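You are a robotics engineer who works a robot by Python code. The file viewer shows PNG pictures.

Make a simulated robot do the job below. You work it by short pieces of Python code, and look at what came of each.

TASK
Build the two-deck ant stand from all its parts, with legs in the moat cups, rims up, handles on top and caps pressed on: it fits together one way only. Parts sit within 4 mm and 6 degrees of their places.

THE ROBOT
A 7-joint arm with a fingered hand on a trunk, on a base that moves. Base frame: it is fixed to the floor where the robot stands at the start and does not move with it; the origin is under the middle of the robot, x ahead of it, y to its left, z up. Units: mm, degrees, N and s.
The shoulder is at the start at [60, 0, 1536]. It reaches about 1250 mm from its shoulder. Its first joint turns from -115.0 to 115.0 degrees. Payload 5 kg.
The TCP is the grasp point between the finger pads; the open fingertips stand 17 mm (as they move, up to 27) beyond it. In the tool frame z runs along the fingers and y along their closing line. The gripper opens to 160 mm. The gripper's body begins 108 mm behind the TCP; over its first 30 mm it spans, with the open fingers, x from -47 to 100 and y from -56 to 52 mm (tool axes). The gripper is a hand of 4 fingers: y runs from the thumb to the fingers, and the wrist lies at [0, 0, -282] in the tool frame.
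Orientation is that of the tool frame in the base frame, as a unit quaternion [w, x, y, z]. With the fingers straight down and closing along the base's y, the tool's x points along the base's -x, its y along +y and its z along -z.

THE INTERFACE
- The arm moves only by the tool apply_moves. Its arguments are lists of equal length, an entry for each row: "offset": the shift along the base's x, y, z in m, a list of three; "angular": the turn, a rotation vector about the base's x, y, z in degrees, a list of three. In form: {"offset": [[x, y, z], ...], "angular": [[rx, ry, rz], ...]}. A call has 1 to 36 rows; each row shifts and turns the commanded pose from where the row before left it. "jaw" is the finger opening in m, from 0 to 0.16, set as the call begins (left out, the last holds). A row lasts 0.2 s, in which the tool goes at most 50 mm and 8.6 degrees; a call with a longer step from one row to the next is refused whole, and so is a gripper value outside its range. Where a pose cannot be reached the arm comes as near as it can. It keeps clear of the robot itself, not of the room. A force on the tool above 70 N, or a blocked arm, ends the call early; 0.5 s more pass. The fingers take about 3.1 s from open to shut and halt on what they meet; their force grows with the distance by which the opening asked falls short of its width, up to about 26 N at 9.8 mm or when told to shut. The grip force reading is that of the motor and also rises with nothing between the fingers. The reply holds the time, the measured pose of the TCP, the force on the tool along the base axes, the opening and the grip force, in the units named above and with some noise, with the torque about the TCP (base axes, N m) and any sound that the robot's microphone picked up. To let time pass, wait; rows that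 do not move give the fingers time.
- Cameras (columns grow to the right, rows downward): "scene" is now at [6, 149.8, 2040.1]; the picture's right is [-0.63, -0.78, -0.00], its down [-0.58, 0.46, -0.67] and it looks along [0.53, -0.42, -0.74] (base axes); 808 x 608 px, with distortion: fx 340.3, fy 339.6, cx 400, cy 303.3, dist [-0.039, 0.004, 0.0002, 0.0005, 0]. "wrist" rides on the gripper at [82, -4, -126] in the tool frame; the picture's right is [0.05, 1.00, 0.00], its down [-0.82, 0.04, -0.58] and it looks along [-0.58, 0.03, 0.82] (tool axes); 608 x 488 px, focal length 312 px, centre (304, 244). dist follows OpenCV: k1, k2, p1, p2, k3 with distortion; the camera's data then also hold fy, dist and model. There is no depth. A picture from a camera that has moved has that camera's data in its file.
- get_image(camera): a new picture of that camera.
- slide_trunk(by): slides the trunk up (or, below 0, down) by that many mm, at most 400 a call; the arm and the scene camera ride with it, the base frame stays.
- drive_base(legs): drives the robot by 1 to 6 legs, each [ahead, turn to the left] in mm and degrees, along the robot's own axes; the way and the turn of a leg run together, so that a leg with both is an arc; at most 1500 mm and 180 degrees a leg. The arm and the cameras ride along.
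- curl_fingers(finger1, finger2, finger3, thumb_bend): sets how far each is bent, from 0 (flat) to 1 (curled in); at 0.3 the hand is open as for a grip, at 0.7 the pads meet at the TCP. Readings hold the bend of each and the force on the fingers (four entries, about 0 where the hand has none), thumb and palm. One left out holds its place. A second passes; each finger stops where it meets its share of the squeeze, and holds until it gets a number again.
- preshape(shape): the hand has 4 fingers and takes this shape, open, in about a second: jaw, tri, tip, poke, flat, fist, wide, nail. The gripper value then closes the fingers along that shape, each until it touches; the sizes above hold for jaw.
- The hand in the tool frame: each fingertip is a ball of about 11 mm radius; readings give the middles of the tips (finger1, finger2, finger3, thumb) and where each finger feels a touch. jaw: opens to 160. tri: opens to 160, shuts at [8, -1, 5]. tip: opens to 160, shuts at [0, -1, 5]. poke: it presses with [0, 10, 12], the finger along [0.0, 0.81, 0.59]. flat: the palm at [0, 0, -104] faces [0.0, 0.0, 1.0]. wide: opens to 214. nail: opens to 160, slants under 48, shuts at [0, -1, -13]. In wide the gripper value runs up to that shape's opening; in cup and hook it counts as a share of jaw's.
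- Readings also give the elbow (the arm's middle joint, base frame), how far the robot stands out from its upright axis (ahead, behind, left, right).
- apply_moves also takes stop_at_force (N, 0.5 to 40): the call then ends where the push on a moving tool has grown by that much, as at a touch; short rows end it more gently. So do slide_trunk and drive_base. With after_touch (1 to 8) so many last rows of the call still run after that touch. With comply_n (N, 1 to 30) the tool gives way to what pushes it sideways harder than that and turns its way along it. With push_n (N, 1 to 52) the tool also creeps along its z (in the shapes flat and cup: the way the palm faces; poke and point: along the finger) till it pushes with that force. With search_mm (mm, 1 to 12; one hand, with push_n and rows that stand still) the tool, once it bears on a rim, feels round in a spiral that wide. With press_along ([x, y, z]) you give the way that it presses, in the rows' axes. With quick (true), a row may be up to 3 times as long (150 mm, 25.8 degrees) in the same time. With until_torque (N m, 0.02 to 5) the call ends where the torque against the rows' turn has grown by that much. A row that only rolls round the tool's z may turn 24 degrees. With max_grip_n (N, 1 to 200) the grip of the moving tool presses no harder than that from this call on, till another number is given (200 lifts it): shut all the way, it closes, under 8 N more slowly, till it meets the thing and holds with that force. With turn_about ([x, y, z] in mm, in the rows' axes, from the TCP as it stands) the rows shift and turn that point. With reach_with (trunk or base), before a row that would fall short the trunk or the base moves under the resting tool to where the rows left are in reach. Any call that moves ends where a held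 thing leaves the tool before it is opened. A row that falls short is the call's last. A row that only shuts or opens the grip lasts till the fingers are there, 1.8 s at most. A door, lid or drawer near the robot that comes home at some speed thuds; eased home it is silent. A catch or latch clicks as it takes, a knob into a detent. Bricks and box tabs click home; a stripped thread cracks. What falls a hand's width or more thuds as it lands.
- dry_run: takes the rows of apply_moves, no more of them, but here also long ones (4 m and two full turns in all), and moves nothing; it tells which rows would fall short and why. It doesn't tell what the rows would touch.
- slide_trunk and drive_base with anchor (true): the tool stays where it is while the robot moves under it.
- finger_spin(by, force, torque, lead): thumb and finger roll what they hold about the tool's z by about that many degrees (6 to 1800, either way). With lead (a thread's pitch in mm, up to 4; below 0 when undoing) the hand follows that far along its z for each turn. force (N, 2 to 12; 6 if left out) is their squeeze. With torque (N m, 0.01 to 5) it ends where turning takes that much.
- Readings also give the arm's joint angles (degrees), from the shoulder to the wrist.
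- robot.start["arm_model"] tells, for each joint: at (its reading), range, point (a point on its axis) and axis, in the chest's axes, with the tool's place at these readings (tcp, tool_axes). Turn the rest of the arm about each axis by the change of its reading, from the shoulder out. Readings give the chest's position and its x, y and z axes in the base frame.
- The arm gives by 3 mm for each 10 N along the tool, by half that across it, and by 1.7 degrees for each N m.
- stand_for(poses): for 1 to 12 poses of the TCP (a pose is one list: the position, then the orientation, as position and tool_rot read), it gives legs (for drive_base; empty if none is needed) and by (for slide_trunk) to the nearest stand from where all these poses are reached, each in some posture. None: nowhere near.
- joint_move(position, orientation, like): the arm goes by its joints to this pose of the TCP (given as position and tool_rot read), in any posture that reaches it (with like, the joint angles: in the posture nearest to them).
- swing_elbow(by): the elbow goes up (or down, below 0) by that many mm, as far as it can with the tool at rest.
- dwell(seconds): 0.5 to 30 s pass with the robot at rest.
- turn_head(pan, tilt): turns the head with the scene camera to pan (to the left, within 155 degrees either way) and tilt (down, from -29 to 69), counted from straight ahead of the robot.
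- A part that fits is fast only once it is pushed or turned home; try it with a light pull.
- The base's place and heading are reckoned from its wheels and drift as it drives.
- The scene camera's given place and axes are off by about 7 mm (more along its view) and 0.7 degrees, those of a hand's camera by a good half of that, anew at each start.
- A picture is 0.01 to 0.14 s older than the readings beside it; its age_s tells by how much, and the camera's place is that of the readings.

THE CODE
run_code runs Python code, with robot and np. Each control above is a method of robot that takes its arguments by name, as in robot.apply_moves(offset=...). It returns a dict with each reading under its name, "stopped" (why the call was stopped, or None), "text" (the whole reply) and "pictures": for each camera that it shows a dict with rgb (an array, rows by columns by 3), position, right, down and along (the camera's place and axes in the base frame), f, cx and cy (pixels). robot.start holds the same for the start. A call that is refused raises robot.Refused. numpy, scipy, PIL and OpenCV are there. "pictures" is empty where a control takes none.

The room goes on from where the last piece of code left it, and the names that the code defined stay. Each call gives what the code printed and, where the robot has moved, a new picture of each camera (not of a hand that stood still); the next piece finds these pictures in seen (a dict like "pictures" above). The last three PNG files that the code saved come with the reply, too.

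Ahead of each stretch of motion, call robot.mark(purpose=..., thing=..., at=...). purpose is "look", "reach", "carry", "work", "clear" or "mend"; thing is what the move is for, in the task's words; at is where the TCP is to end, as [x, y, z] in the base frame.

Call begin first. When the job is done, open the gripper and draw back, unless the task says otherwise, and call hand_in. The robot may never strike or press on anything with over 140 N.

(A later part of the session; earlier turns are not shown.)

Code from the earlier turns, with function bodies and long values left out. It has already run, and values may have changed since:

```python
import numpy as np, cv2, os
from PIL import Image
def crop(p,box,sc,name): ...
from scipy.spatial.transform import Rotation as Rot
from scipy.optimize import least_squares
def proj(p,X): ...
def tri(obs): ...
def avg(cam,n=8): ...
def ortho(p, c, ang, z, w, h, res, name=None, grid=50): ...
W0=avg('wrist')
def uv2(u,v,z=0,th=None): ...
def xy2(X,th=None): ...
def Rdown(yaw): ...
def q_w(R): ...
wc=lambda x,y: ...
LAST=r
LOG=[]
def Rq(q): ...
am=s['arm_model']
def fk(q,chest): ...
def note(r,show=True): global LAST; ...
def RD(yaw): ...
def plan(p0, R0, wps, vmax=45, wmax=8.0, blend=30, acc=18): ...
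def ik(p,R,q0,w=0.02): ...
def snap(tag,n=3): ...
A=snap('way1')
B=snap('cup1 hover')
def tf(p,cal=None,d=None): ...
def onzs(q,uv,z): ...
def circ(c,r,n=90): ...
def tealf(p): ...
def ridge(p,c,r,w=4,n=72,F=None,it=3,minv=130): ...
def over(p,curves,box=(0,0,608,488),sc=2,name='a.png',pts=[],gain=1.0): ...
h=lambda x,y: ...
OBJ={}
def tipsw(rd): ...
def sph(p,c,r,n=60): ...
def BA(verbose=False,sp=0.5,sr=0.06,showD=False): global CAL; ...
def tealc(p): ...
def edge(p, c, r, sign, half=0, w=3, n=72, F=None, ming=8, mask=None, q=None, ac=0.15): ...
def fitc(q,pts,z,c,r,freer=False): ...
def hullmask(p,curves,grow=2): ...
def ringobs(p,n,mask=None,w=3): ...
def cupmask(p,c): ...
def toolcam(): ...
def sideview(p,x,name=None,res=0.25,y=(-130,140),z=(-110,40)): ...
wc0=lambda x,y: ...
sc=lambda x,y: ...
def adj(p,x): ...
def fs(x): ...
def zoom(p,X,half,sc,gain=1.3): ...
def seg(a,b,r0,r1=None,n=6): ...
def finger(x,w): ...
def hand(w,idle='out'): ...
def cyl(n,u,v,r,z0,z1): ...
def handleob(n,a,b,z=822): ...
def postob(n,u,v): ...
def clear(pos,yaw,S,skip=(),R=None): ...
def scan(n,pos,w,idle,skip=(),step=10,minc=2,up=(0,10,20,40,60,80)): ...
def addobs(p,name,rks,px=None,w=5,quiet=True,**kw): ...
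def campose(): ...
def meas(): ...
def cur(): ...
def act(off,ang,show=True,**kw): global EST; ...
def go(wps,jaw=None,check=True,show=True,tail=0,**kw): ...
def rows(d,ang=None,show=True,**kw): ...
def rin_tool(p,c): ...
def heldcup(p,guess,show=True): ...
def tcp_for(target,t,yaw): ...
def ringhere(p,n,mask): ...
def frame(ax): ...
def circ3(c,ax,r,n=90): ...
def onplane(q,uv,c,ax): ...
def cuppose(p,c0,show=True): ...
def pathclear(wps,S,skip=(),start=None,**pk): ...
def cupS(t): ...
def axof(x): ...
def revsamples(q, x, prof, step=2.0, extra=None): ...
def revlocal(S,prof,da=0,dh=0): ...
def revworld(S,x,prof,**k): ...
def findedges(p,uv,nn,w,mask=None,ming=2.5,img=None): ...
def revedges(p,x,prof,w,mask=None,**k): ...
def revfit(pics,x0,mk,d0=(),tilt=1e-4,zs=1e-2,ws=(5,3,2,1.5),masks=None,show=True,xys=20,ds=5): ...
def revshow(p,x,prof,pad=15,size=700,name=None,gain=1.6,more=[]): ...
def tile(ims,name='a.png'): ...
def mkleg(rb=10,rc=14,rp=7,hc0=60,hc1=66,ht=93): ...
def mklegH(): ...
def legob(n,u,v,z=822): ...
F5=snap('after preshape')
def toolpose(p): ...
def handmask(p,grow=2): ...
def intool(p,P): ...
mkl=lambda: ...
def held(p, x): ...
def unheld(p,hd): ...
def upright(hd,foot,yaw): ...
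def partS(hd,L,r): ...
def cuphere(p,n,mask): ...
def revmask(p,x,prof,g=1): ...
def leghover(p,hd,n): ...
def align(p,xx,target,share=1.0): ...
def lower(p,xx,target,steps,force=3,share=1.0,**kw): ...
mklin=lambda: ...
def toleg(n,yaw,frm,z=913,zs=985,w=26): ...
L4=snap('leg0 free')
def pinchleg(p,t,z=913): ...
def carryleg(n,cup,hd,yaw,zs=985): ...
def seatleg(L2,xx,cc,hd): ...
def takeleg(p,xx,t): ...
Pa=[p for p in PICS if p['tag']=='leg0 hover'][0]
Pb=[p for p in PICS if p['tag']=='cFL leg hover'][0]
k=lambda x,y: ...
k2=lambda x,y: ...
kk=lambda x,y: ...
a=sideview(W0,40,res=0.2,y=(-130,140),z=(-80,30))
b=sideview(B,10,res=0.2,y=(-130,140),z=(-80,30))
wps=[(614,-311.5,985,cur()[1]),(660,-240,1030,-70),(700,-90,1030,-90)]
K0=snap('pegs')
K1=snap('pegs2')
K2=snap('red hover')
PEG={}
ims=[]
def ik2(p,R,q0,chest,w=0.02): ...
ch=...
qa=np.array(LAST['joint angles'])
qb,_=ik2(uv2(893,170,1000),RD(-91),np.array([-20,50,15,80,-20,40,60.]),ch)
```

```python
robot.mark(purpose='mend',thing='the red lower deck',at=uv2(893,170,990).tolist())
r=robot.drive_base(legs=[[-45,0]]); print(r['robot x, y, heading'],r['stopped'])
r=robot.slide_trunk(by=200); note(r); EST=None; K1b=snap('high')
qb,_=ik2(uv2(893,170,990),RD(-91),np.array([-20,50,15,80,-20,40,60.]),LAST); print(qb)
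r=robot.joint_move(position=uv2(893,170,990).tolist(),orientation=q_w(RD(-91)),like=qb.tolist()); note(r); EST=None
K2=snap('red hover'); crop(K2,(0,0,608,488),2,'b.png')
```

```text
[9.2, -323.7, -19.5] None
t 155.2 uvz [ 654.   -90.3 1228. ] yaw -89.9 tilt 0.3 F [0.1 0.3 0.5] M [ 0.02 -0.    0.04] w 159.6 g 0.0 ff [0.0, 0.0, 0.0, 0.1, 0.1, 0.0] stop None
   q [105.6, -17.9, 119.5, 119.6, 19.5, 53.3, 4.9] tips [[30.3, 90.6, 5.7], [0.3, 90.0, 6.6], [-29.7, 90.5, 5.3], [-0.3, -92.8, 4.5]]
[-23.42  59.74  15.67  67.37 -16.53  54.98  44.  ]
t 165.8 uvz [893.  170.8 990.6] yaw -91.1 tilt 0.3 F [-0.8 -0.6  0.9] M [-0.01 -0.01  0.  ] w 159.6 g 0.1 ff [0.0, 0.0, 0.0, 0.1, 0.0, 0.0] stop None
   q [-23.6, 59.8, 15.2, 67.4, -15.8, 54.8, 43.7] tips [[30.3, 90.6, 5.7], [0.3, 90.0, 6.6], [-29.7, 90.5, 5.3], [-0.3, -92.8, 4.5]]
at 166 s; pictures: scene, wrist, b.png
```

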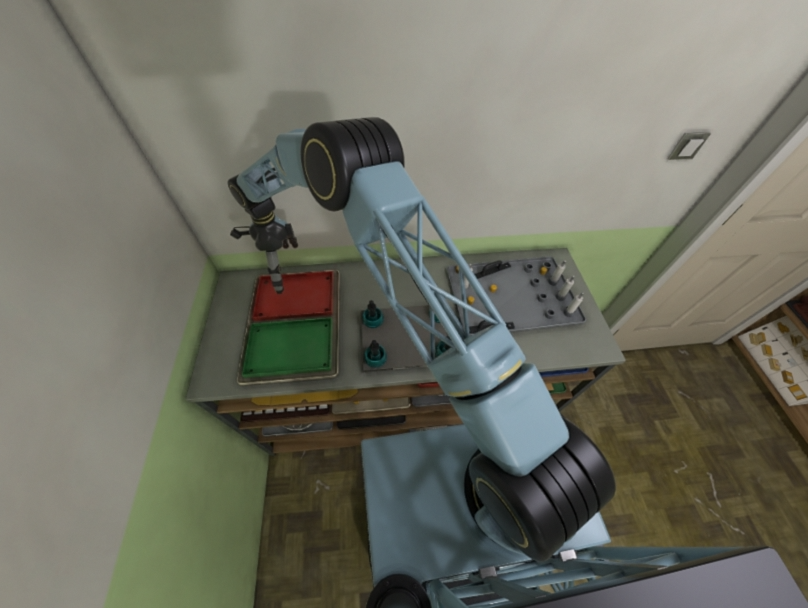

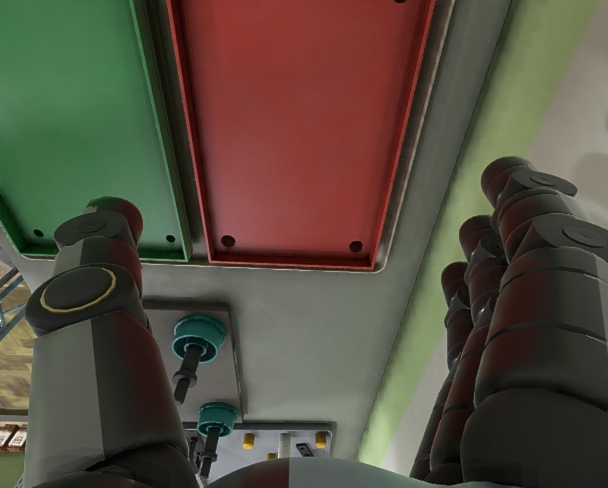

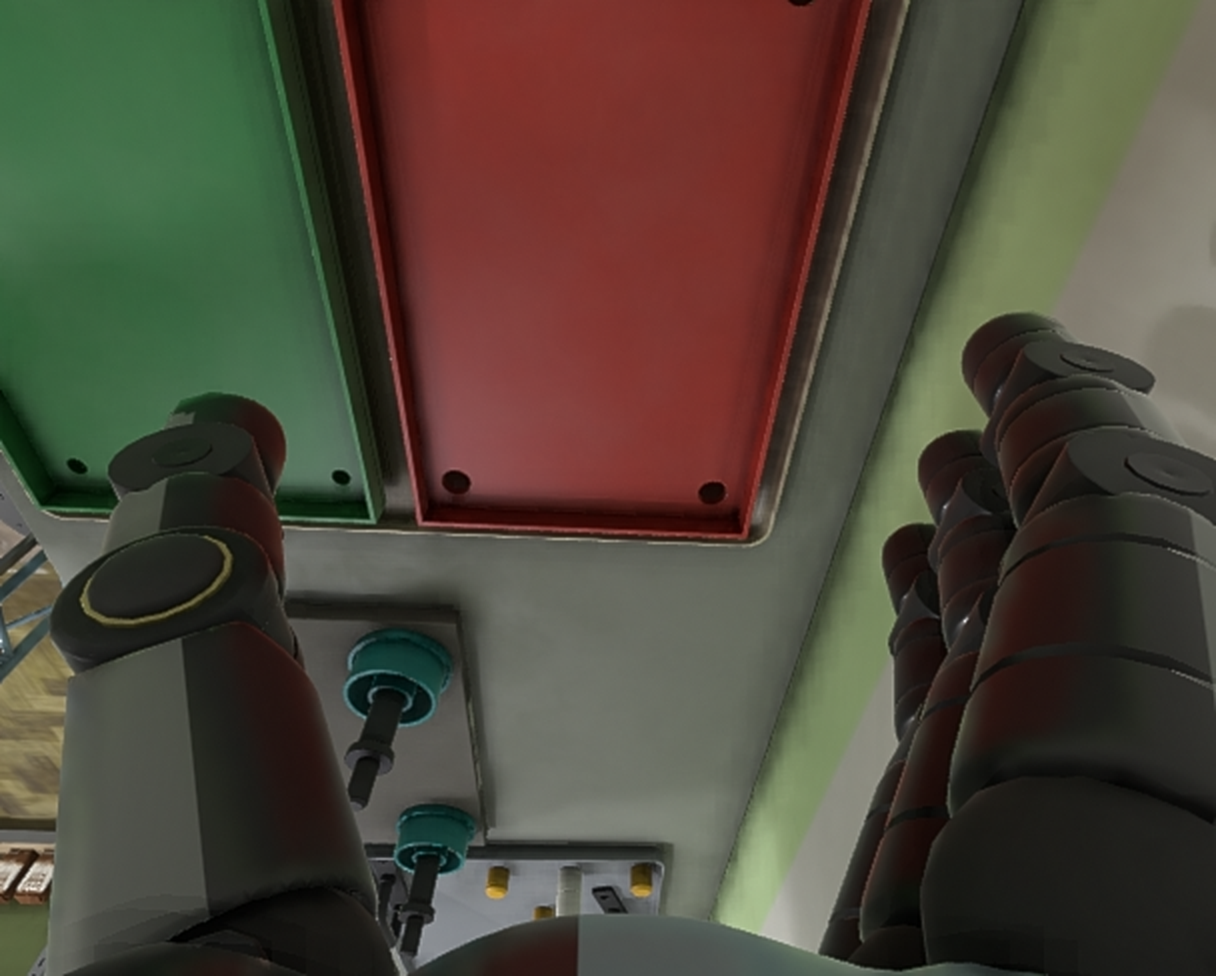

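```python
def deckR(x): return Rot.from_rotvec([x[4],x[5],0]).as_matrix()@Rot.from_euler('z',x[3]).as_matrix()
def deckpts(d,rh,cam):
    Wd,Ld,Hd,tw,tf_=d; P=[];T=[]
    def line(a,b,n):
        a=np.array(a,float);b=np.array(b,float)
        for t in np.linspace(0.02,.98,n): P.append(a+(b-a)*t);T.append((b-a)/np.linalg.norm(b-a))
    for w_,l_ in((Wd,Ld),(Wd-tw,Ld-tw)):
        for s_ in(-1,1): line((s_*w_,-l_,Hd),(s_*w_,l_,Hd),40); line((-w_,s_*l_,Hd),(w_,s_*l_,Hd),30)
    for a in(-70,70):
        for b in(-110,110):
            for an in np.arange(24)*np.pi/12:
                P.append((a+rh*np.cos(an),b+rh*np.sin(an),tf_));T.append((-np.sin(an),np.cos(an),0))
    return np.array(P),np.array(T)
def deckfit(pics,x0,d0,rh,ws=(4,3,2,1.5),tilt=1e-4,zs=.5,ds=1e-3,show=True,masks=None,rs=1e-3):
    x=np.r_[x0,np.zeros(6-len(x0))]; xp=x.copy(); d=np.r_[d0,rh].astype(float); dp=d.copy(); ds=np.r_[np.ones(5)*ds,rs]
    masks=masks or [handmask(p,3) for p in pics]; qs=[tf(p) for p in pics]
    for w in ws:
        E=[]
        for p,q,m in zip(pics,qs,masks):
            P,T=deckpts(d[:5],d[5],None); R=deckR(x); Xw=x[:3]+P@R.T; front=(Xw-q['position'])@q['along']>30
            uv=proj(q,Xw); t=proj(q,Xw+.1*T@R.T)-uv; t/=np.linalg.norm(t,axis=1)[:,None]; nn=np.c_[-t[:,1],t[:,0]]
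            e,ok,g=findedges(p,uv,nn,w,m); ok&=front; E.append((q,ok,e[ok],nn[ok],np.clip(g[ok]/12,.35,1)))
        def f(y):
            P,_=deckpts(y[6:11],y[11],None); Xw=y[:3]+P@deckR(y).T
            return np.r_[np.concatenate([((proj(q,Xw[ok])-e)*nn).sum(1)*g for q,ok,e,nn,g in E]),(y[:2]-xp[:2])/30,(y[2]-xp[2])/zs,(y[4:6]-xp[4:6])/tilt,(y[6:]-dp)/ds]
        o=least_squares(f,np.r_[x,d],loss='cauchy',f_scale=w/5,x_scale='jac'); x=o.x[:6]; d=o.x[6:]
    if show: print('deck',x[:3].round(1),'yaw,rx,ry',np.degrees(x[3:]).round(2),'dims',d.round(2),'n',[e[1].sum() for e in E],'med',np.median(np.abs(o.fun)).round(2))
    return x,d
def deckshow(p,x,d,name='a.png',box=(0,0,608,488),sc=2.3,more=[]):
    P,_=deckpts(d[:5],d[5],None); Xw=x[:3]+P@deckR(x).T; q=tf(p); Xw=Xw[(Xw-q['position'])@q['along']>30]
    im=np.array(Image.fromarray(p['rgb']).crop(box).resize((int((box[2]-box[0])*sc),int((box[3]-box[1])*sc)),Image.BICUBIC)); im=(255*(im/255.)**(1/1.4)).astype(np.uint8)
    for C,col in [(Xw,(255,255,0))]+[(m,(0,255,255)) for m in more]:
        for a,b in (proj(q,C)-box[:2]+.5)*sc-.5:
            if abs(a)<5000 and abs(b)<5000: cv2.circle(im,(int(round(a)),int(round(b))),1,col,-1)
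    if name: Image.fromarray(im).save(name)
    return im
q=tf(K2); print(onzs(q,[h(456,482),h(712,493),h(341,477),h(77,466)],828))
a_,b_=onzs(q,[h(456,482),h(712,493)],828); yw=np.arctan2(*(b_-a_)[1::-1]); c0=(a_+b_)/2+110*np.array([-np.sin(yw),np.cos(yw),0]); print(c0,np.degrees(yw))
xd,dd=deckfit([K2],[c0[0],c0[1],822,yw],(90,130,22,4,6),7.8,ws=(2.5,2,1.5,1.5),ds=2,rs=1,zs=1)
deckshow(K2,xd,dd,box=(150,0,470,300),sc=4)
x_,_=revfit([K2],[*PEG['BL'][:2],839.5],mklin,masks=[handmask(K2)],ws=(3,2,1.5),zs=.3)
for n in('BL','BR'): x_,_=revfit([K1b],[*PEG[n][:2],839.5],mklin,masks=[handmask(K1b)],ws=(3,2,1.5),zs=.3); print(PEG[n])
```

```text
[[811.98  51.22 828.  ]
 [956.38  48.04 828.  ]
 [748.1   52.67 828.  ]
 [603.56  55.63 828.  ]]
[886.61 159.6  828.  ] -1.2636369415544555
deck [886.8 165.8 822. ] yaw,rx,ry [-1.3  0.   0. ] dims [ 89.28 135.86  21.94   3.75  14.68   7.52] n [np.int64(247)] med 0.13
fit [759.2 -98.  839.5] tilt [0. 0.] dims [] n [190] med 0.2
fit [759.2 -95.8 839.5] tilt [0. 0.] dims [] n [173] med 0.25
[759.31 -96.01 934.04]
fit [ 753.2 -316.7  839.5] tilt [0. 0.] dims [] n [191] med 0.23
[ 753.47 -316.01  933.91]
at 166 s; pictures: a.png
```

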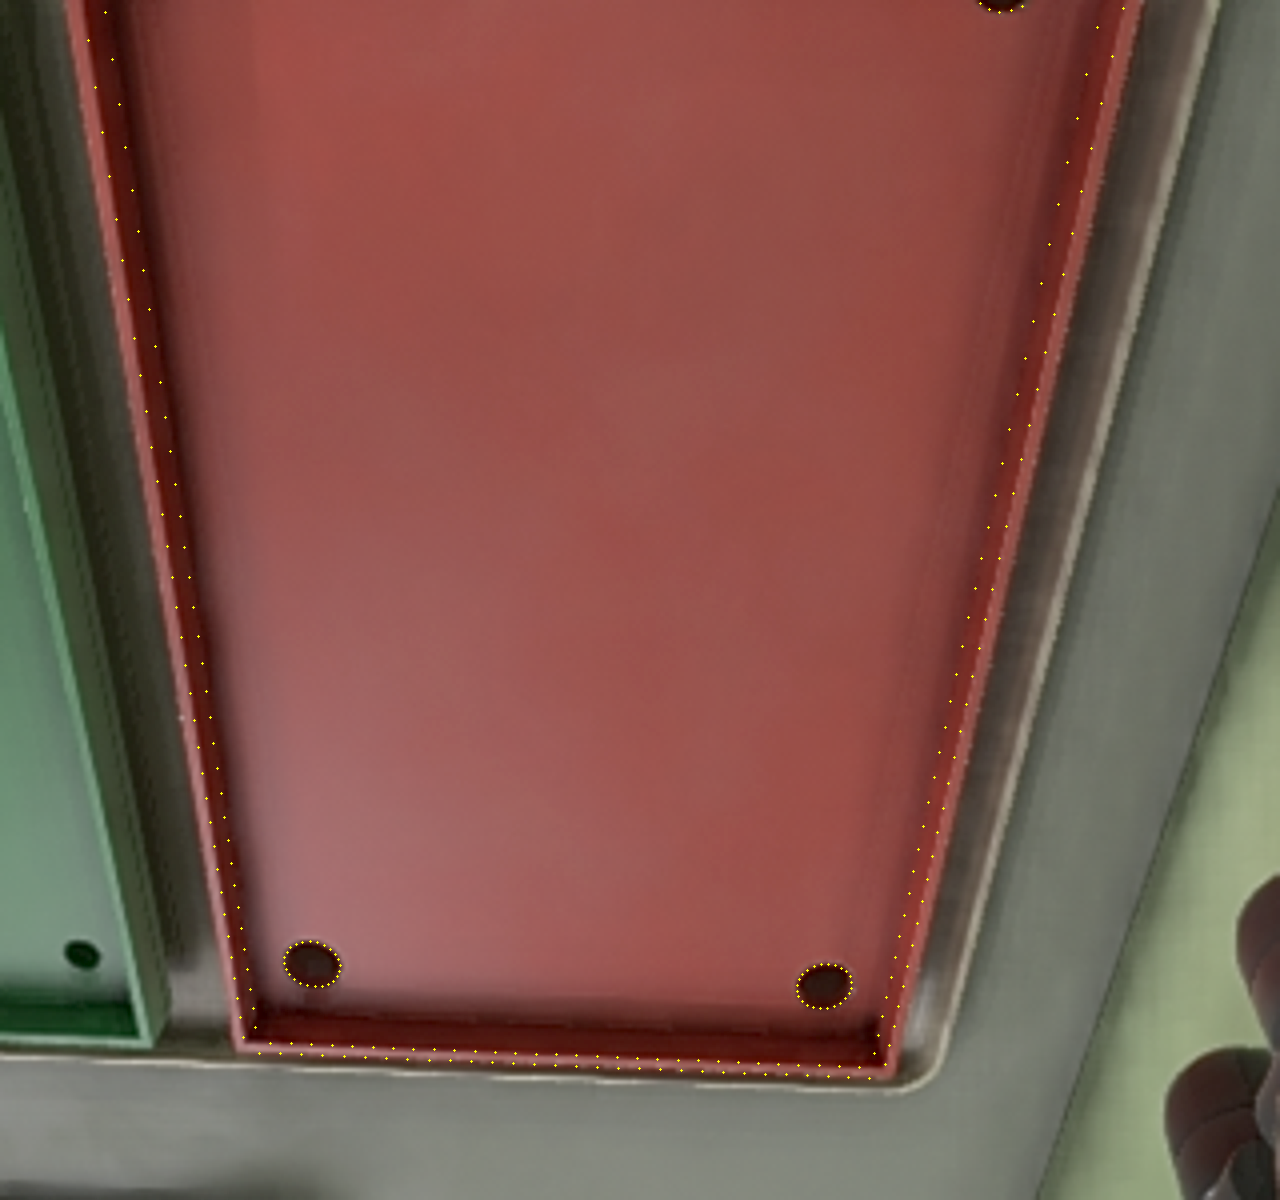

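```python
xd,dd=deckfit([K2],[886.8,165.8,830.7,np.radians(-1.3)],(90,130,22,4,6),7.6,ws=(2.5,2,1.5,1.5),ds=2,rs=1,zs=1)
xd2,dd2=deckfit([K2,Pa,L4],xd,dd[:5],dd[5],ws=(3,2.5,2,1.5),ds=2,rs=1,zs=2)
tile([deckshow(K2,xd,dd,box=(150,0,470,300),sc=2.8,name=None),deckshow(Pa,xd2,dd2,box=(420,0,608,200),sc=3.5,name=None)])
q=tf(K2)
print('green holes',onzs(q,[h(341,477),h(77,466)],xd[2]+dd[4]))
for z in(835,840,845): print(z,'tray rim',onzs(q,[h(600,540),h(835,280)],z).round(1).tolist(),onzs(tf(Pb),(380+400/3.4-.5,380/3.4-.5),z).round(1))
```

```text
deck [886.9 166.  830.7] yaw,rx,ry [-1.29  0.    0.  ] dims [ 89.99 129.87  20.22   3.     6.14   7.54] n [np.int64(251)] med 0.08
deck [886.9 166.8 831.4] yaw,rx,ry [-1.27  0.    0.  ] dims [ 89.74 130.08  20.29   3.02   6.41   7.75] n [np.int64(250), np.int64(77), np.int64(91)] med 0.13
green holes [[752.55  58.84 836.83]
 [612.45  61.7  836.83]]
835 tray rim [[893.6, 17.2, 835.0], [995.1, 171.1, 835.0]] [[721.5  18.8 835. ]]
840 tray rim [[893.6, 21.5, 840.0], [993.2, 172.5, 840.0]] [[718.5  18.  840. ]]
845 tray rim [[893.6, 25.7, 845.0], [991.4, 174.0, 845.0]] [[715.4  17.1 845. ]]
at 166 s; pictures: a.png
```

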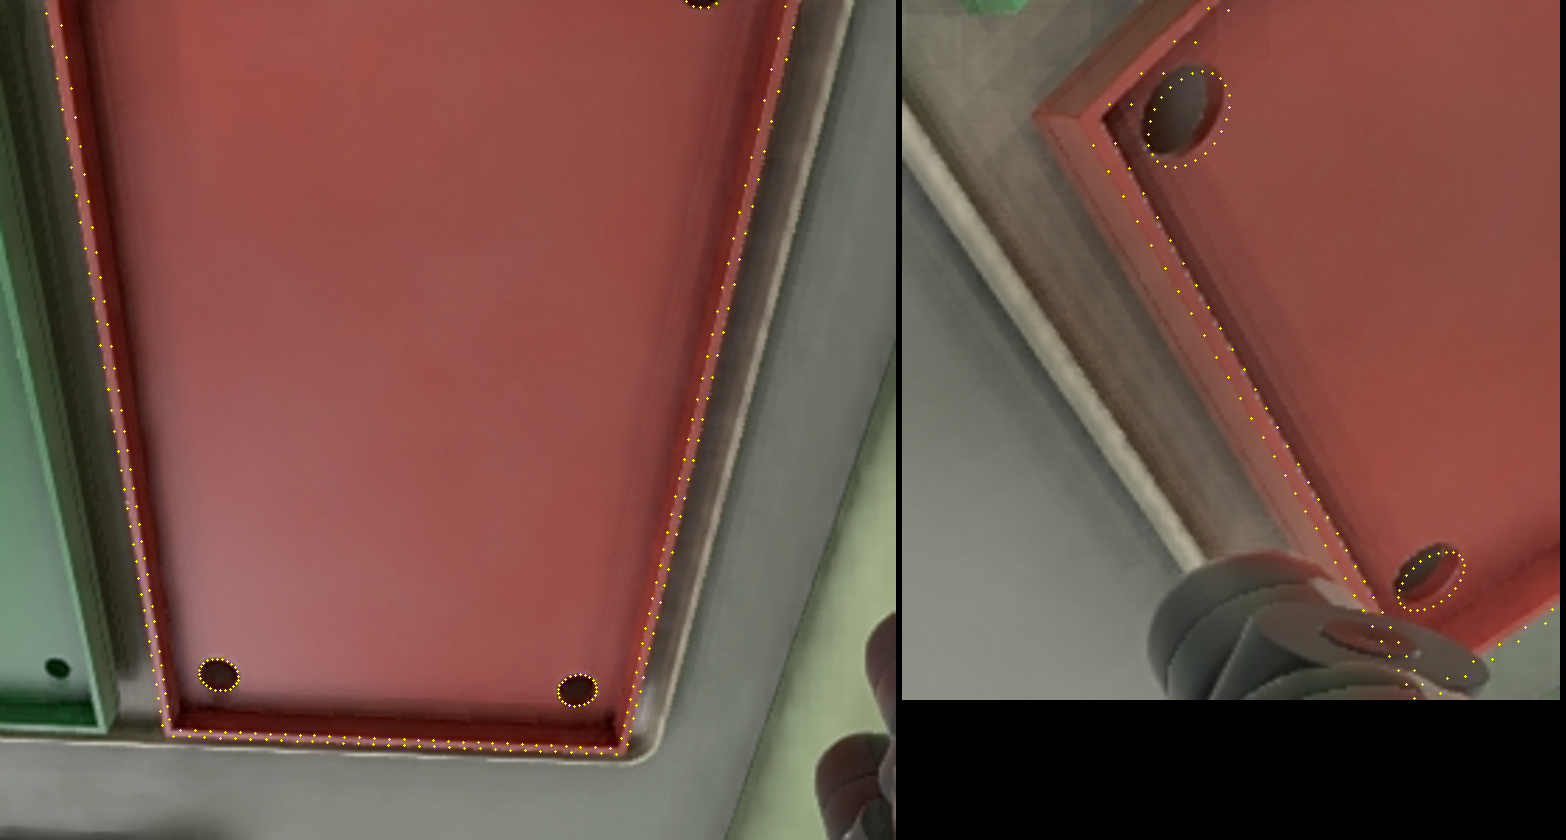

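```python
DD=np.array([90,130,20.2,3,6.1]); RH=7.55
robot.mark(purpose='reach',thing='the red lower deck',at=uv2(888.3,166,855).tolist())
go([(888.3,166,930,-91.3),(888.3,166,864,-91.3)],jaw=112,vmax=30,acc=12)
rows([[0,0,-2]]*8,stop_at_force=2.5); K3=snap('red in')
xd,_=deckfit([K3],xd,DD,RH,zs=2); print('deck centre in tool',intool(K3,xd[:3]))
deckshow(K3,xd,np.r_[DD,RH]);
```

```text
t 167.5 uvz [887.7 165.5 863.5] yaw -91.1 tilt 0.5 F [ 0.2 -0.7 -0.3] M [ 0.01 -0.01  0.01] w 114.5 g 4.9 ff [0.1, 0.1, 0.0, 0.1, 0.0, 0.0] stop None
   q [-25.2, 68.7, 12.5, 66.2, -16.7, 46.9, 44.4] tips [[30.6, 65.8, 5.6], [0.0, 66.4, 7.7], [-30.3, 66.7, 6.7], [0.4, -69.6, 4.2]]
    joints allow a turn about the tool's z of [160.0, -240.0]
   meas-cmd [-1.  -0.6 -0.1] [-0.45 -0.24  0.21]
t 169.2 uvz [888.4 167.5 856.8] yaw -91.1 tilt 0.5 F [ 0.2 -0.3  0.9] M [ 0.02 -0.1   0.01] w 112.7 g 0.0 ff [0.4, 1.1, 0.0, 0.0, 0.0, 0.0] stop stopped in row 6: the force on the tool changed by as much as was asked; the commanded pose now lies on the row's line, as far along as the tool got
   q [-25.4, 69.4, 12.4, 65.7, -16.7, 46.5, 44.4] tips [[30.6, 65.8, 5.6], [-0.3, 66.4, 6.7], [-29.7, 67.6, 6.2], [0.4, -69.6, 4.2]]
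    touch [[37.1, 70.5, 18.4], [4.6, 69.5, 17.9], None, None]
    joints allow a turn about the tool's z of [160.0, -240.0]
    stopped in row 6 the force on the tool changed by as much as was asked; the commanded pose now lies on the row's line, as far along as the tool got
deck [887.4 166.  830.2] yaw,rx,ry [-1.39  0.    0.  ] dims [ 90.   130.    20.2    3.     6.1    7.55] n [np.int64(194)] med 0.22
deck centre in tool [ 0.02 -1.89 25.94]
at 169 s; pictures: scene, wrist, a.png
```

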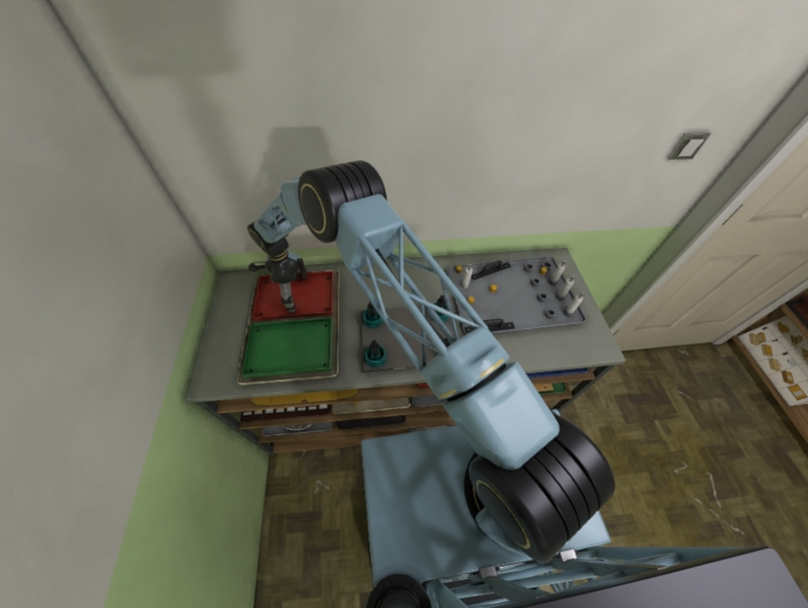

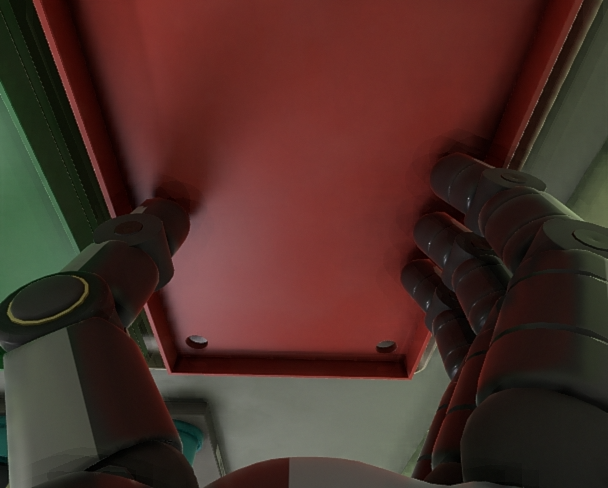

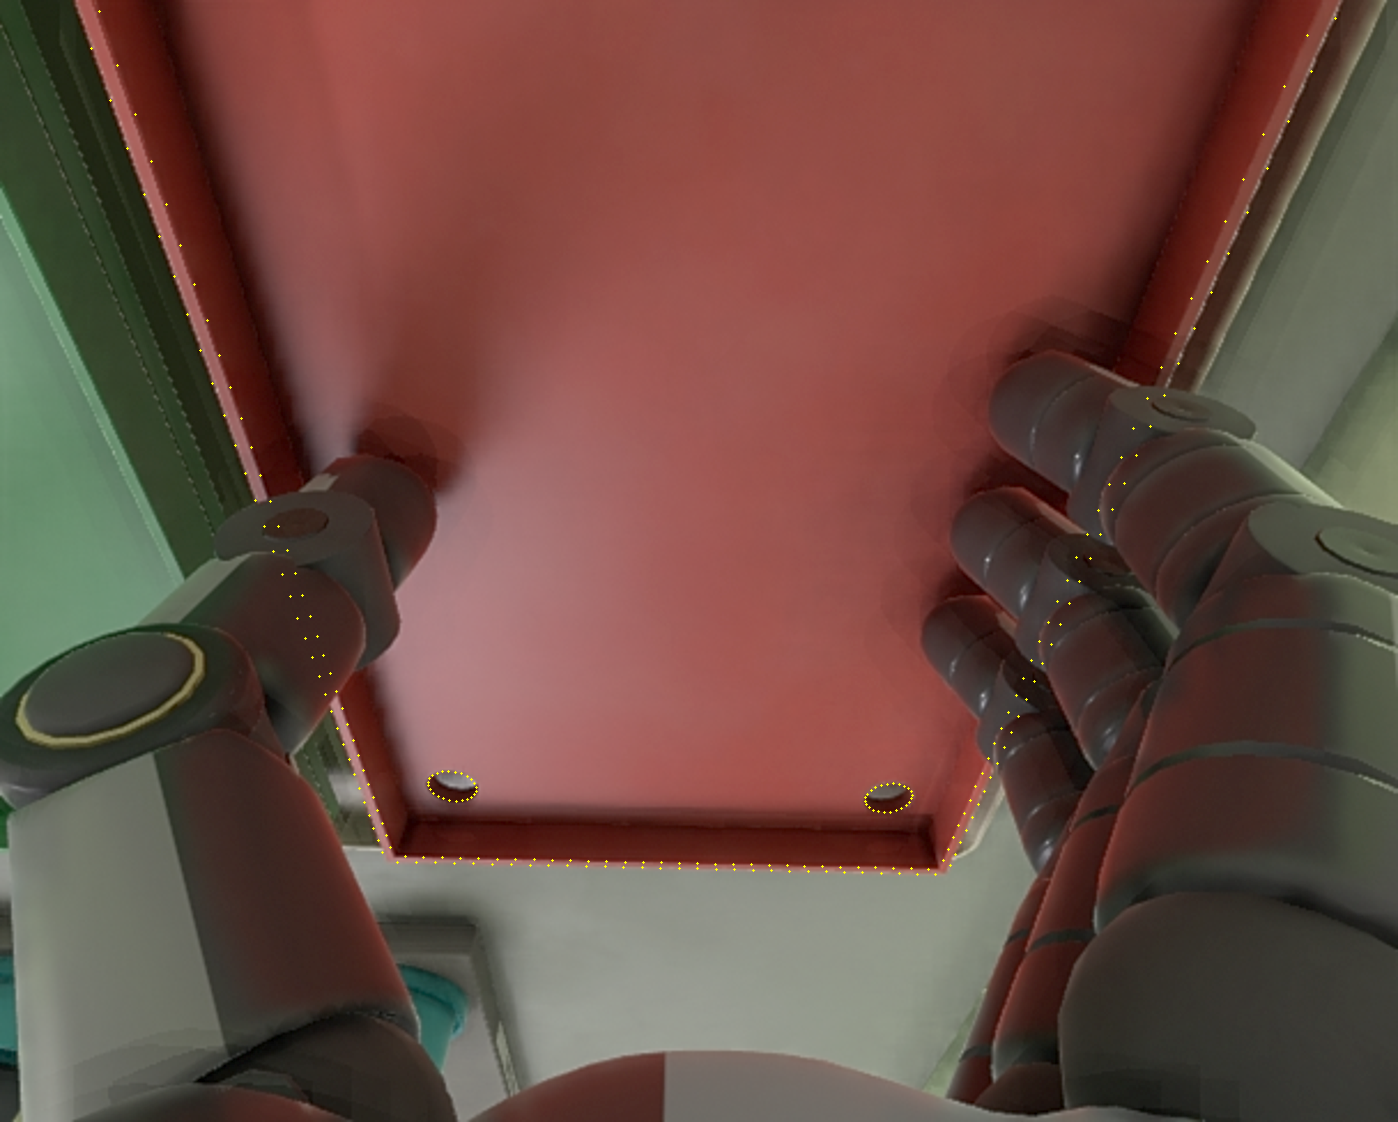

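```python
rows([[0,0,-0.3],[0,0,0],[0,0,0],[0,0,0],[0,0,0]],[[0,-0.6,0]]+[[0,0,0]]*4,jaw=146,max_grip_n=200)
```

```text
t 170.7 uvz [887.1 166.  857.6] yaw -91.1 tilt 0.3 F [-1.9  0.1  4.7] M [-0.02  0.51  0.  ] w 139.8 g 0.1 ff [7.3, 7.7, 8.7, 0.0, 21.9, 0.0] stop None
   q [-25.2, 69.3, 12.5, 65.6, -16.6, 46.8, 44.3] tips [[30.2, 78.4, 7.2], [0.0, 78.2, 8.3], [-30.2, 78.2, 7.9], [-0.4, -74.0, 7.5]]
    mean force [-1.75, 0.75, 3.61]
    touch [[29.4, 88.2, 5.0], [-0.1, 87.9, 6.1], [-30.1, 87.4, 5.7], [0.3, -85.8, 5.2]]
    joints allow a turn about the tool's z of [160.0, -240.0]
   meas-cmd [-1.1 -0.7  1.5] [-0.08  0.89 -0.05]
at 171 s; pictures: scene, wrist
```

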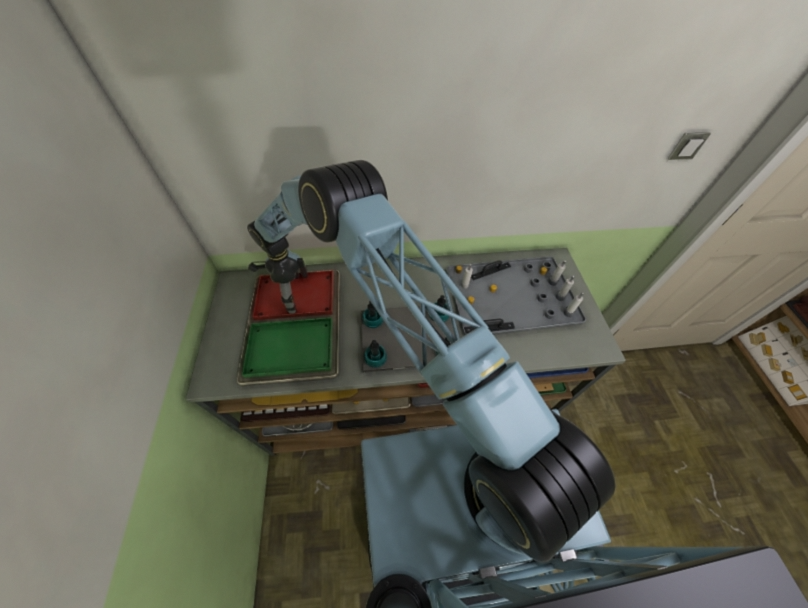

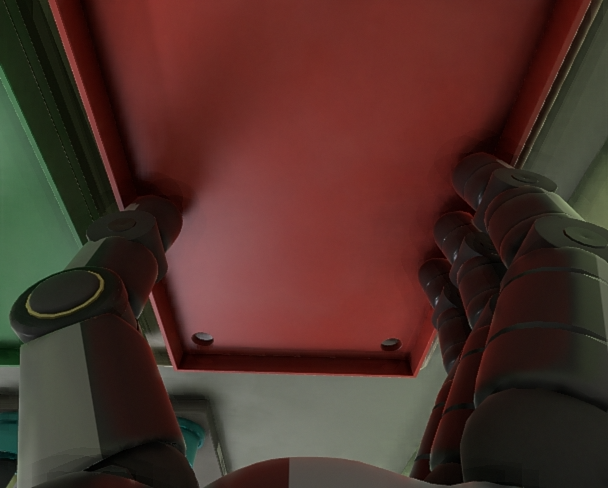

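```python
robot.mark(purpose='carry',thing='the red lower deck',at=uv2(686,-205,935).tolist())
rows([[0,0,2],[0,0,4],[0,0,5],[0,0,4],[0,0,0],[0,0,0],[0,0,0]]); K4=snap('red lifted')
def deckheld(p,x): X,R=toolpose(p); return R.T@(x[:3]-X),R.T@deckR(x)
def deckun(p,hd):
    X,R=toolpose(p); M=R@hd[1]; z=M[:,2]; k=np.cross([0,0,1.],z); Rz=Rot.from_rotvec(k).as_matrix().T@M; return np.r_[X+R@hd[0],np.arctan2(Rz[1,0],Rz[0,0]),k[0],k[1]]
dh=deckheld(K3,xd); x0=deckun(K4,dh); x0[0]+=3
xd,_=deckfit([K4],x0,DD,RH,zs=5,tilt=.05,ws=(7,5,3,2,1.5)); dh=deckheld(K4,xd); print(dh[0])
deckshow(K4,xd,np.r_[DD,RH]);
```

```text
t 172.6 uvz [887.2 166.6 868.9] yaw -91.2 tilt 1.0 F [ 0.4  0.5 -2.8] M [0.03 0.01 0.03] w 140.9 g 0.1 ff [9.8, 13.2, 10.8, 0.0, 32.7, 0.1] stop None
   q [-25.5, 67.9, 12.1, 66.8, -16.7, 46.4, 44.7] tips [[29.8, 83.3, 6.5], [0.1, 82.9, 6.8], [-30.8, 83.0, 6.0], [0.4, -67.9, 6.2]]
    mean force [-0.12, 0.12, -2.97]
    touch [[30.3, 92.7, 4.1], [1.0, 92.5, 4.3], [-30.1, 92.6, 4.1], [0.4, -80.3, 7.1]]
    joints allow a turn about the tool's z of [160.0, -240.0]
   meas-cmd [-0.5  0.3 -2.5] [-0.11 -0.35  0.01]
deck [887.7 165.  841.9] yaw,rx,ry [-1.13  0.31 -2.04] dims [ 90.   130.    20.2    3.     6.1    7.55] n [np.int64(144)] med 0.16
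[-1.62 -0.89 28.05]
at 173 s; pictures: scene, wrist, a.png
```

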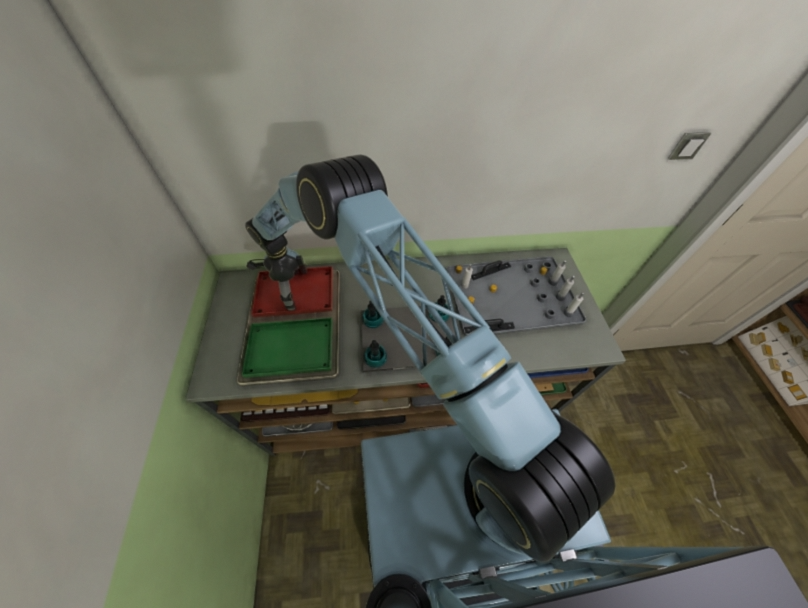

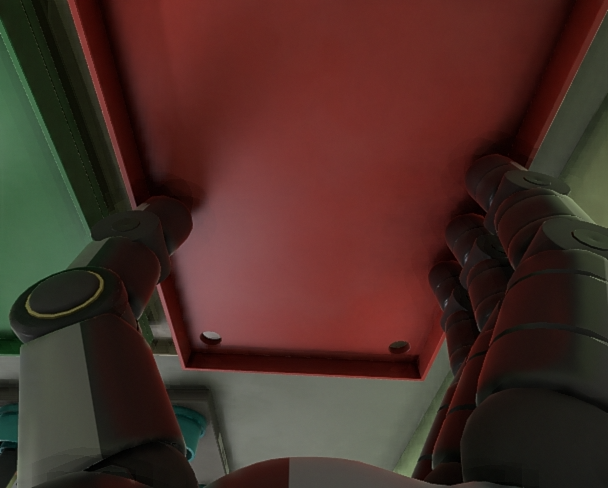

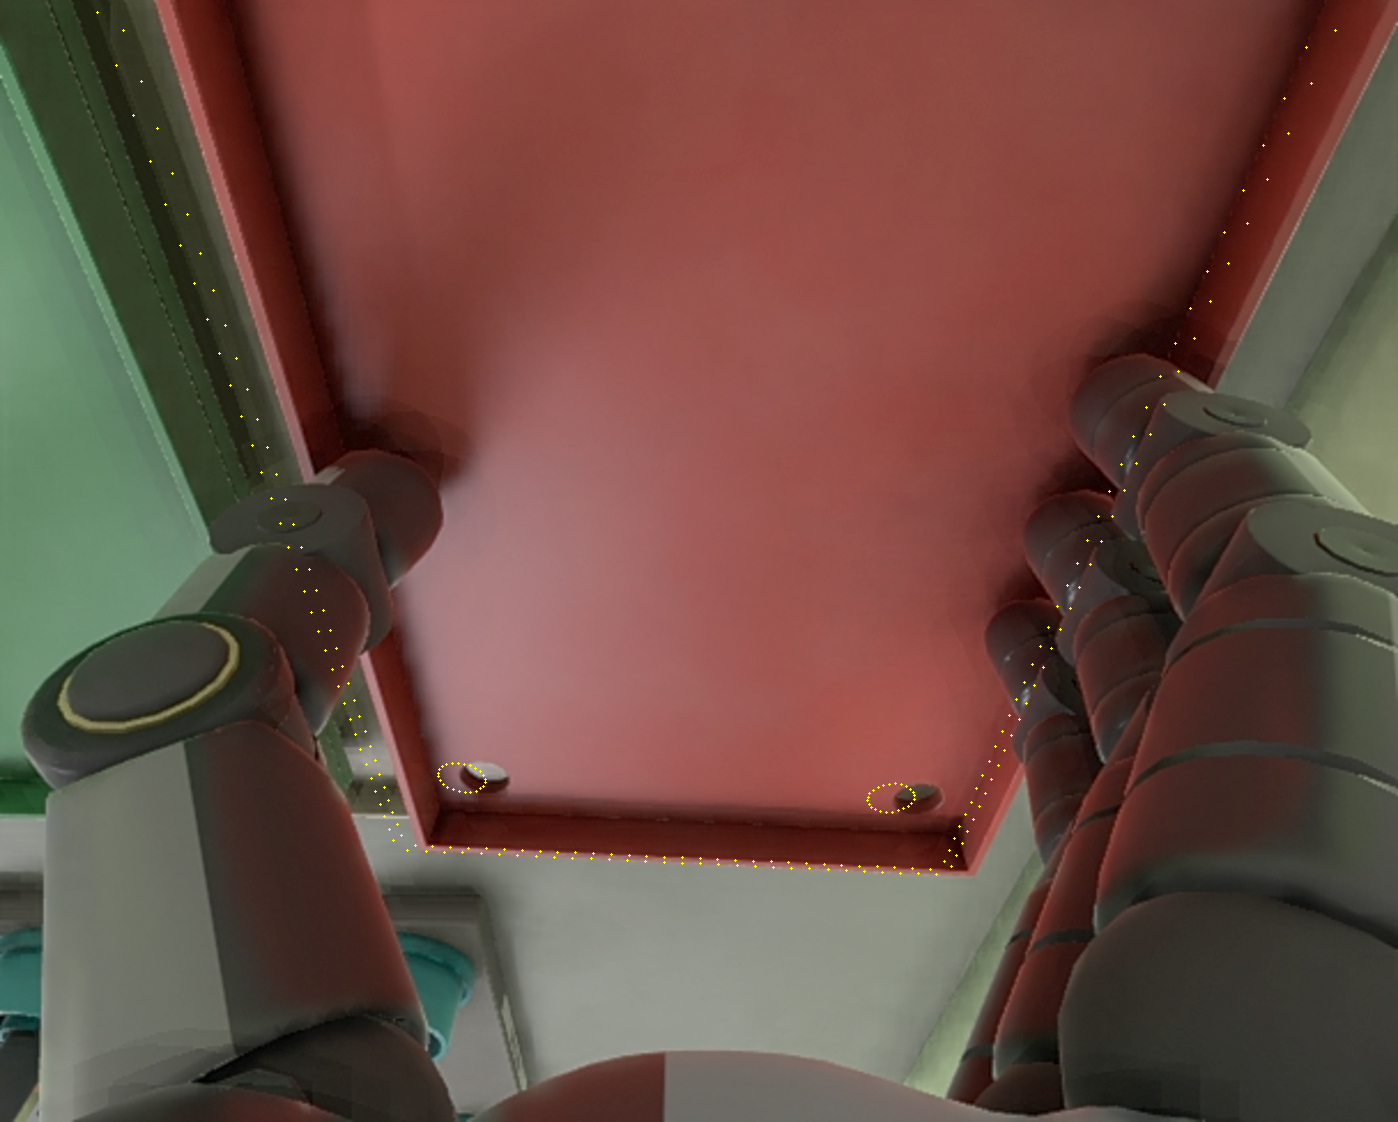

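```python
def deckinit(p,uvs,x0):
    q=tf(p); L=np.array([(-70,-110,6.1),(70,-110,6.1),(-90,-130,20.2),(90,-130,20.2)])
    f=lambda y:np.r_[(proj(q,y[:3]+L@deckR(y).T)-uvs).ravel(),(y[2]-x0[2])/2,(y[4:6]-x0[4:6])/.02]
    return least_squares(f,x0,x_scale='jac').x
g=lambda x,y:(x/2.3-.3,y/2.3-.3)
x0=deckinit(K4,np.array([g(485,777),g(918,797),g(424,848),g(973,874)]),xd)
xd,_=deckfit([K4],x0,DD,RH,zs=5,tilt=.05,ws=(3,2,1.5,1.5)); dh=deckheld(K4,xd); print(dh[0])
rows([[0,0,0]]*4); K5=snap('red lifted2')
xd,_=deckfit([K5],deckun(K5,dh),DD,RH,zs=5,tilt=.05,ws=(4,3,2,1.5,1.5)); dh=deckheld(K5,xd); print(dh[0])
deckshow(K5,xd,np.r_[DD,RH]);
```

```text
deck [894.9 166.5 843.5] yaw,rx,ry [-0.71  0.44 -2.33] dims [ 90.   130.    20.2    3.     6.1    7.55] n [np.int64(199)] med 0.22
[ 0.03  6.31 26.6 ]
t 173.9 uvz [887.3 166.7 868.9] yaw -91.2 tilt 1.0 F [-0.3 -0.  -3.5] M [-0.04  0.01  0.01] w 142.4 g 0.2 ff [13.5, 16.7, 14.1, 0.1, 43.0, 0.0] stop None
   q [-25.5, 67.9, 12.1, 66.8, -16.7, 46.4, 44.7] tips [[30.3, 81.3, 7.1], [0.6, 81.3, 6.5], [-29.8, 81.5, 6.4], [-0.1, -71.2, 5.9]]
    mean force [-0.14, 0.12, -2.89]
    touch [[30.7, 90.7, 3.4], [-0.4, 90.9, 4.5], [-30.3, 91.0, 5.6], [-0.6, -83.3, 7.4]]
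    joints allow a turn about the tool's z of [160.0, -240.0]
   meas-cmd [-0.2  0.2 -1.2] [-0.05 -0.18  0.  ]
deck [894.5 166.8 843.4] yaw,rx,ry [-1.76  0.54 -1.25] dims [ 90.   130.    20.2    3.     6.1    7.55] n [np.int64(192)] med 0.23
[ 0.32  5.89 26.69]
at 174 s; pictures: scene, wrist, a.png
```

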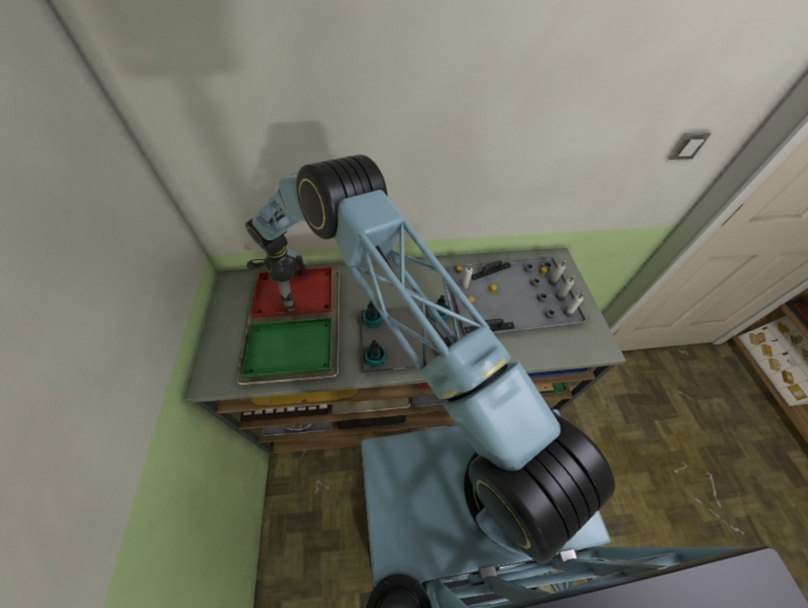

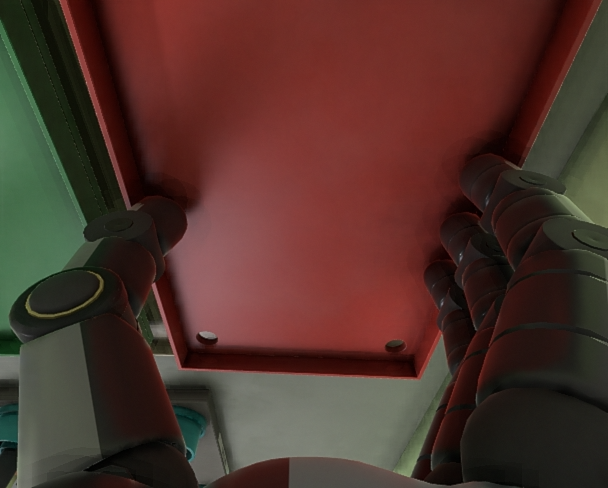

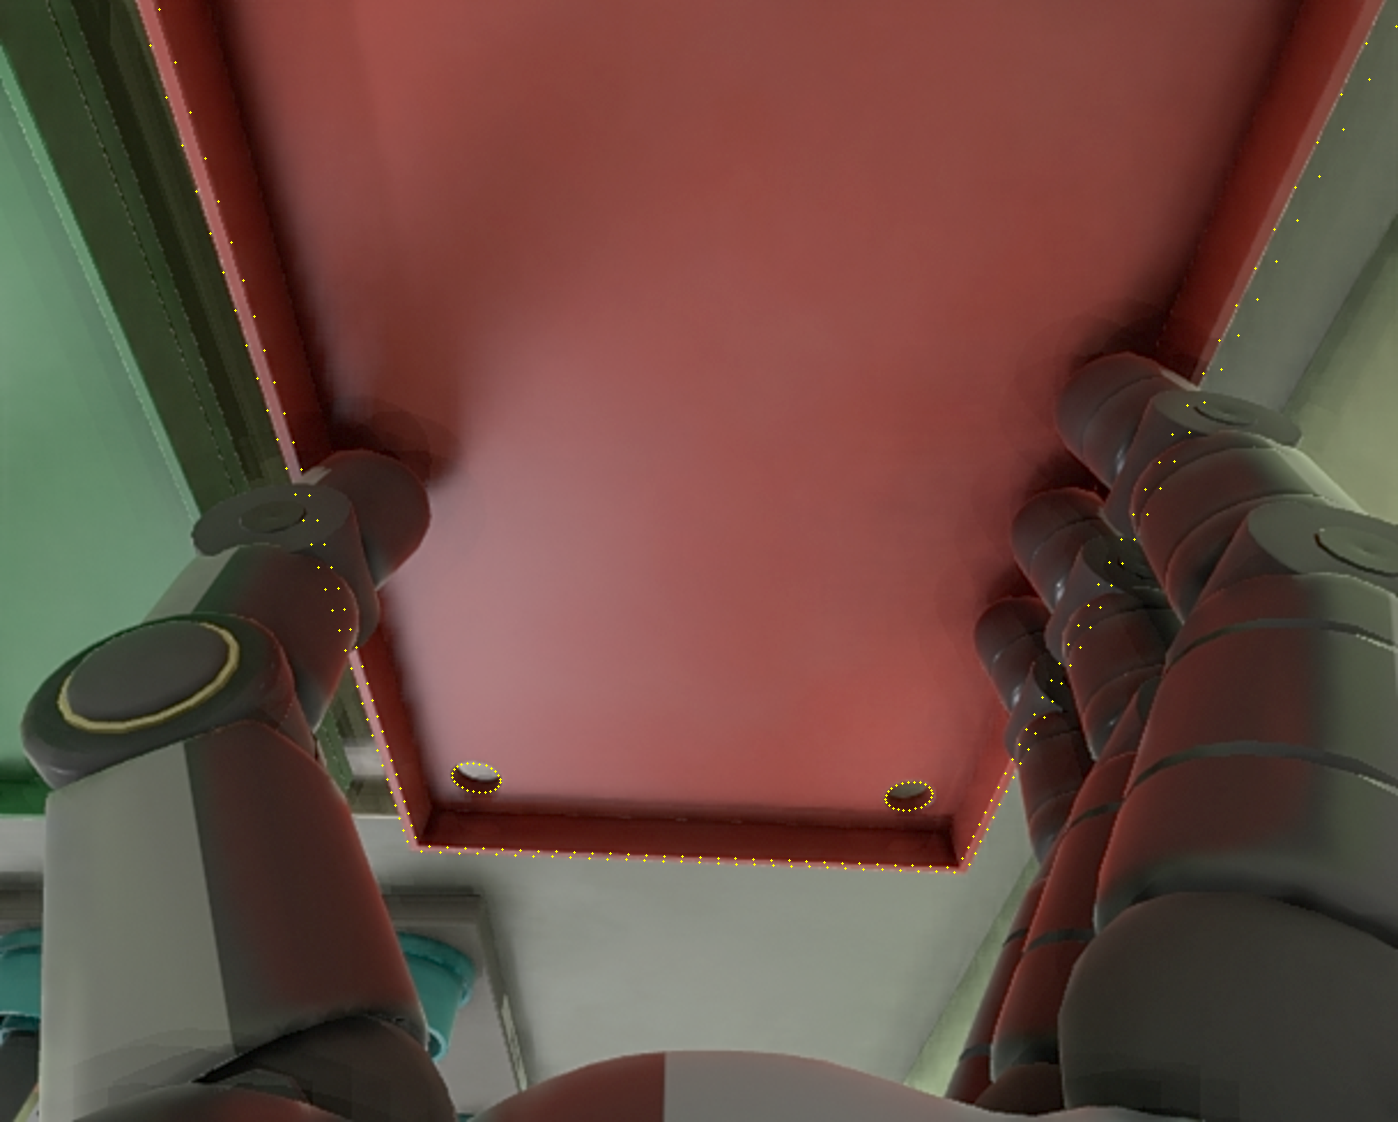

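```python
rows([[0,0,0]]*5,jaw=137); K5=snap('red lifted3')
def deckfit2(p,x0,rh,**k):
    best=None
    for du in(0,-2,2,-4,4):
        x,_=deckfit([p],x0+np.array([du,0,0,0,0,0]),DD,rh,zs=3,tilt=.05,ws=(3,2,1.5,1.5),show=False)
        P,T=deckpts(DD,rh,None);q=tf(p);Xw=x[:3]+P@deckR(x).T;uv=proj(q,Xw);t=proj(q,Xw+.1*T@deckR(x).T)-uv;t/=np.linalg.norm(t,axis=1)[:,None];nn=np.c_[-t[:,1],t[:,0]]
        e,ok,g_=findedges(p,uv,nn,1.5,handmask(p,3)); ok&=(Xw-q['position'])@q['along']>30; scv=(np.exp(-np.linalg.norm(e-uv,axis=1)[ok]**2/.3)*np.minimum(g_[ok],15)).sum()
        if best is None or scv>best[0]: best=(scv,x)
    x=best[1]; print('deck',x[:3].round(1),'yaw,rx,ry',np.degrees(x[3:]).round(2),'score',round(best[0])); return x
xd=deckfit2(K5,deckun(K5,dh),RH); dh=deckheld(K5,xd); print(dh[0])
deckshow(K5,xd,np.r_[DD,RH]);
```

```text
t 175.2 uvz [888.3 167.5 869.6] yaw -91.2 tilt 1.0 F [ 0.1  0.  -0.5] M [0.   0.   0.01] w 132.7 g 0.0 ff [0.0, 0.0, 0.0, 0.0, 0.0, 0.1] stop stopped in row 3: the held thing left the tool; the commanded pose is now the measured one
   q [-25.5, 67.9, 12.1, 66.8, -16.7, 46.4, 44.7] tips [[29.9, 77.7, 5.8], [-0.4, 78.5, 5.7], [-30.1, 78.8, 5.8], [-0.4, -80.2, 4.3]]
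    mean force [0.12, 0.12, 0.15]
    joints allow a turn about the tool's z of [160.0, -240.0]
    stopped in row 3 the held thing left the tool; the commanded pose is now the measured one
deck [894.7 164.8 842.7] yaw,rx,ry [-1.41  0.44 -2.39] score 623
[-1.1   6.66 28.37]
at 175 s; pictures: scene, wrist, a.png
```

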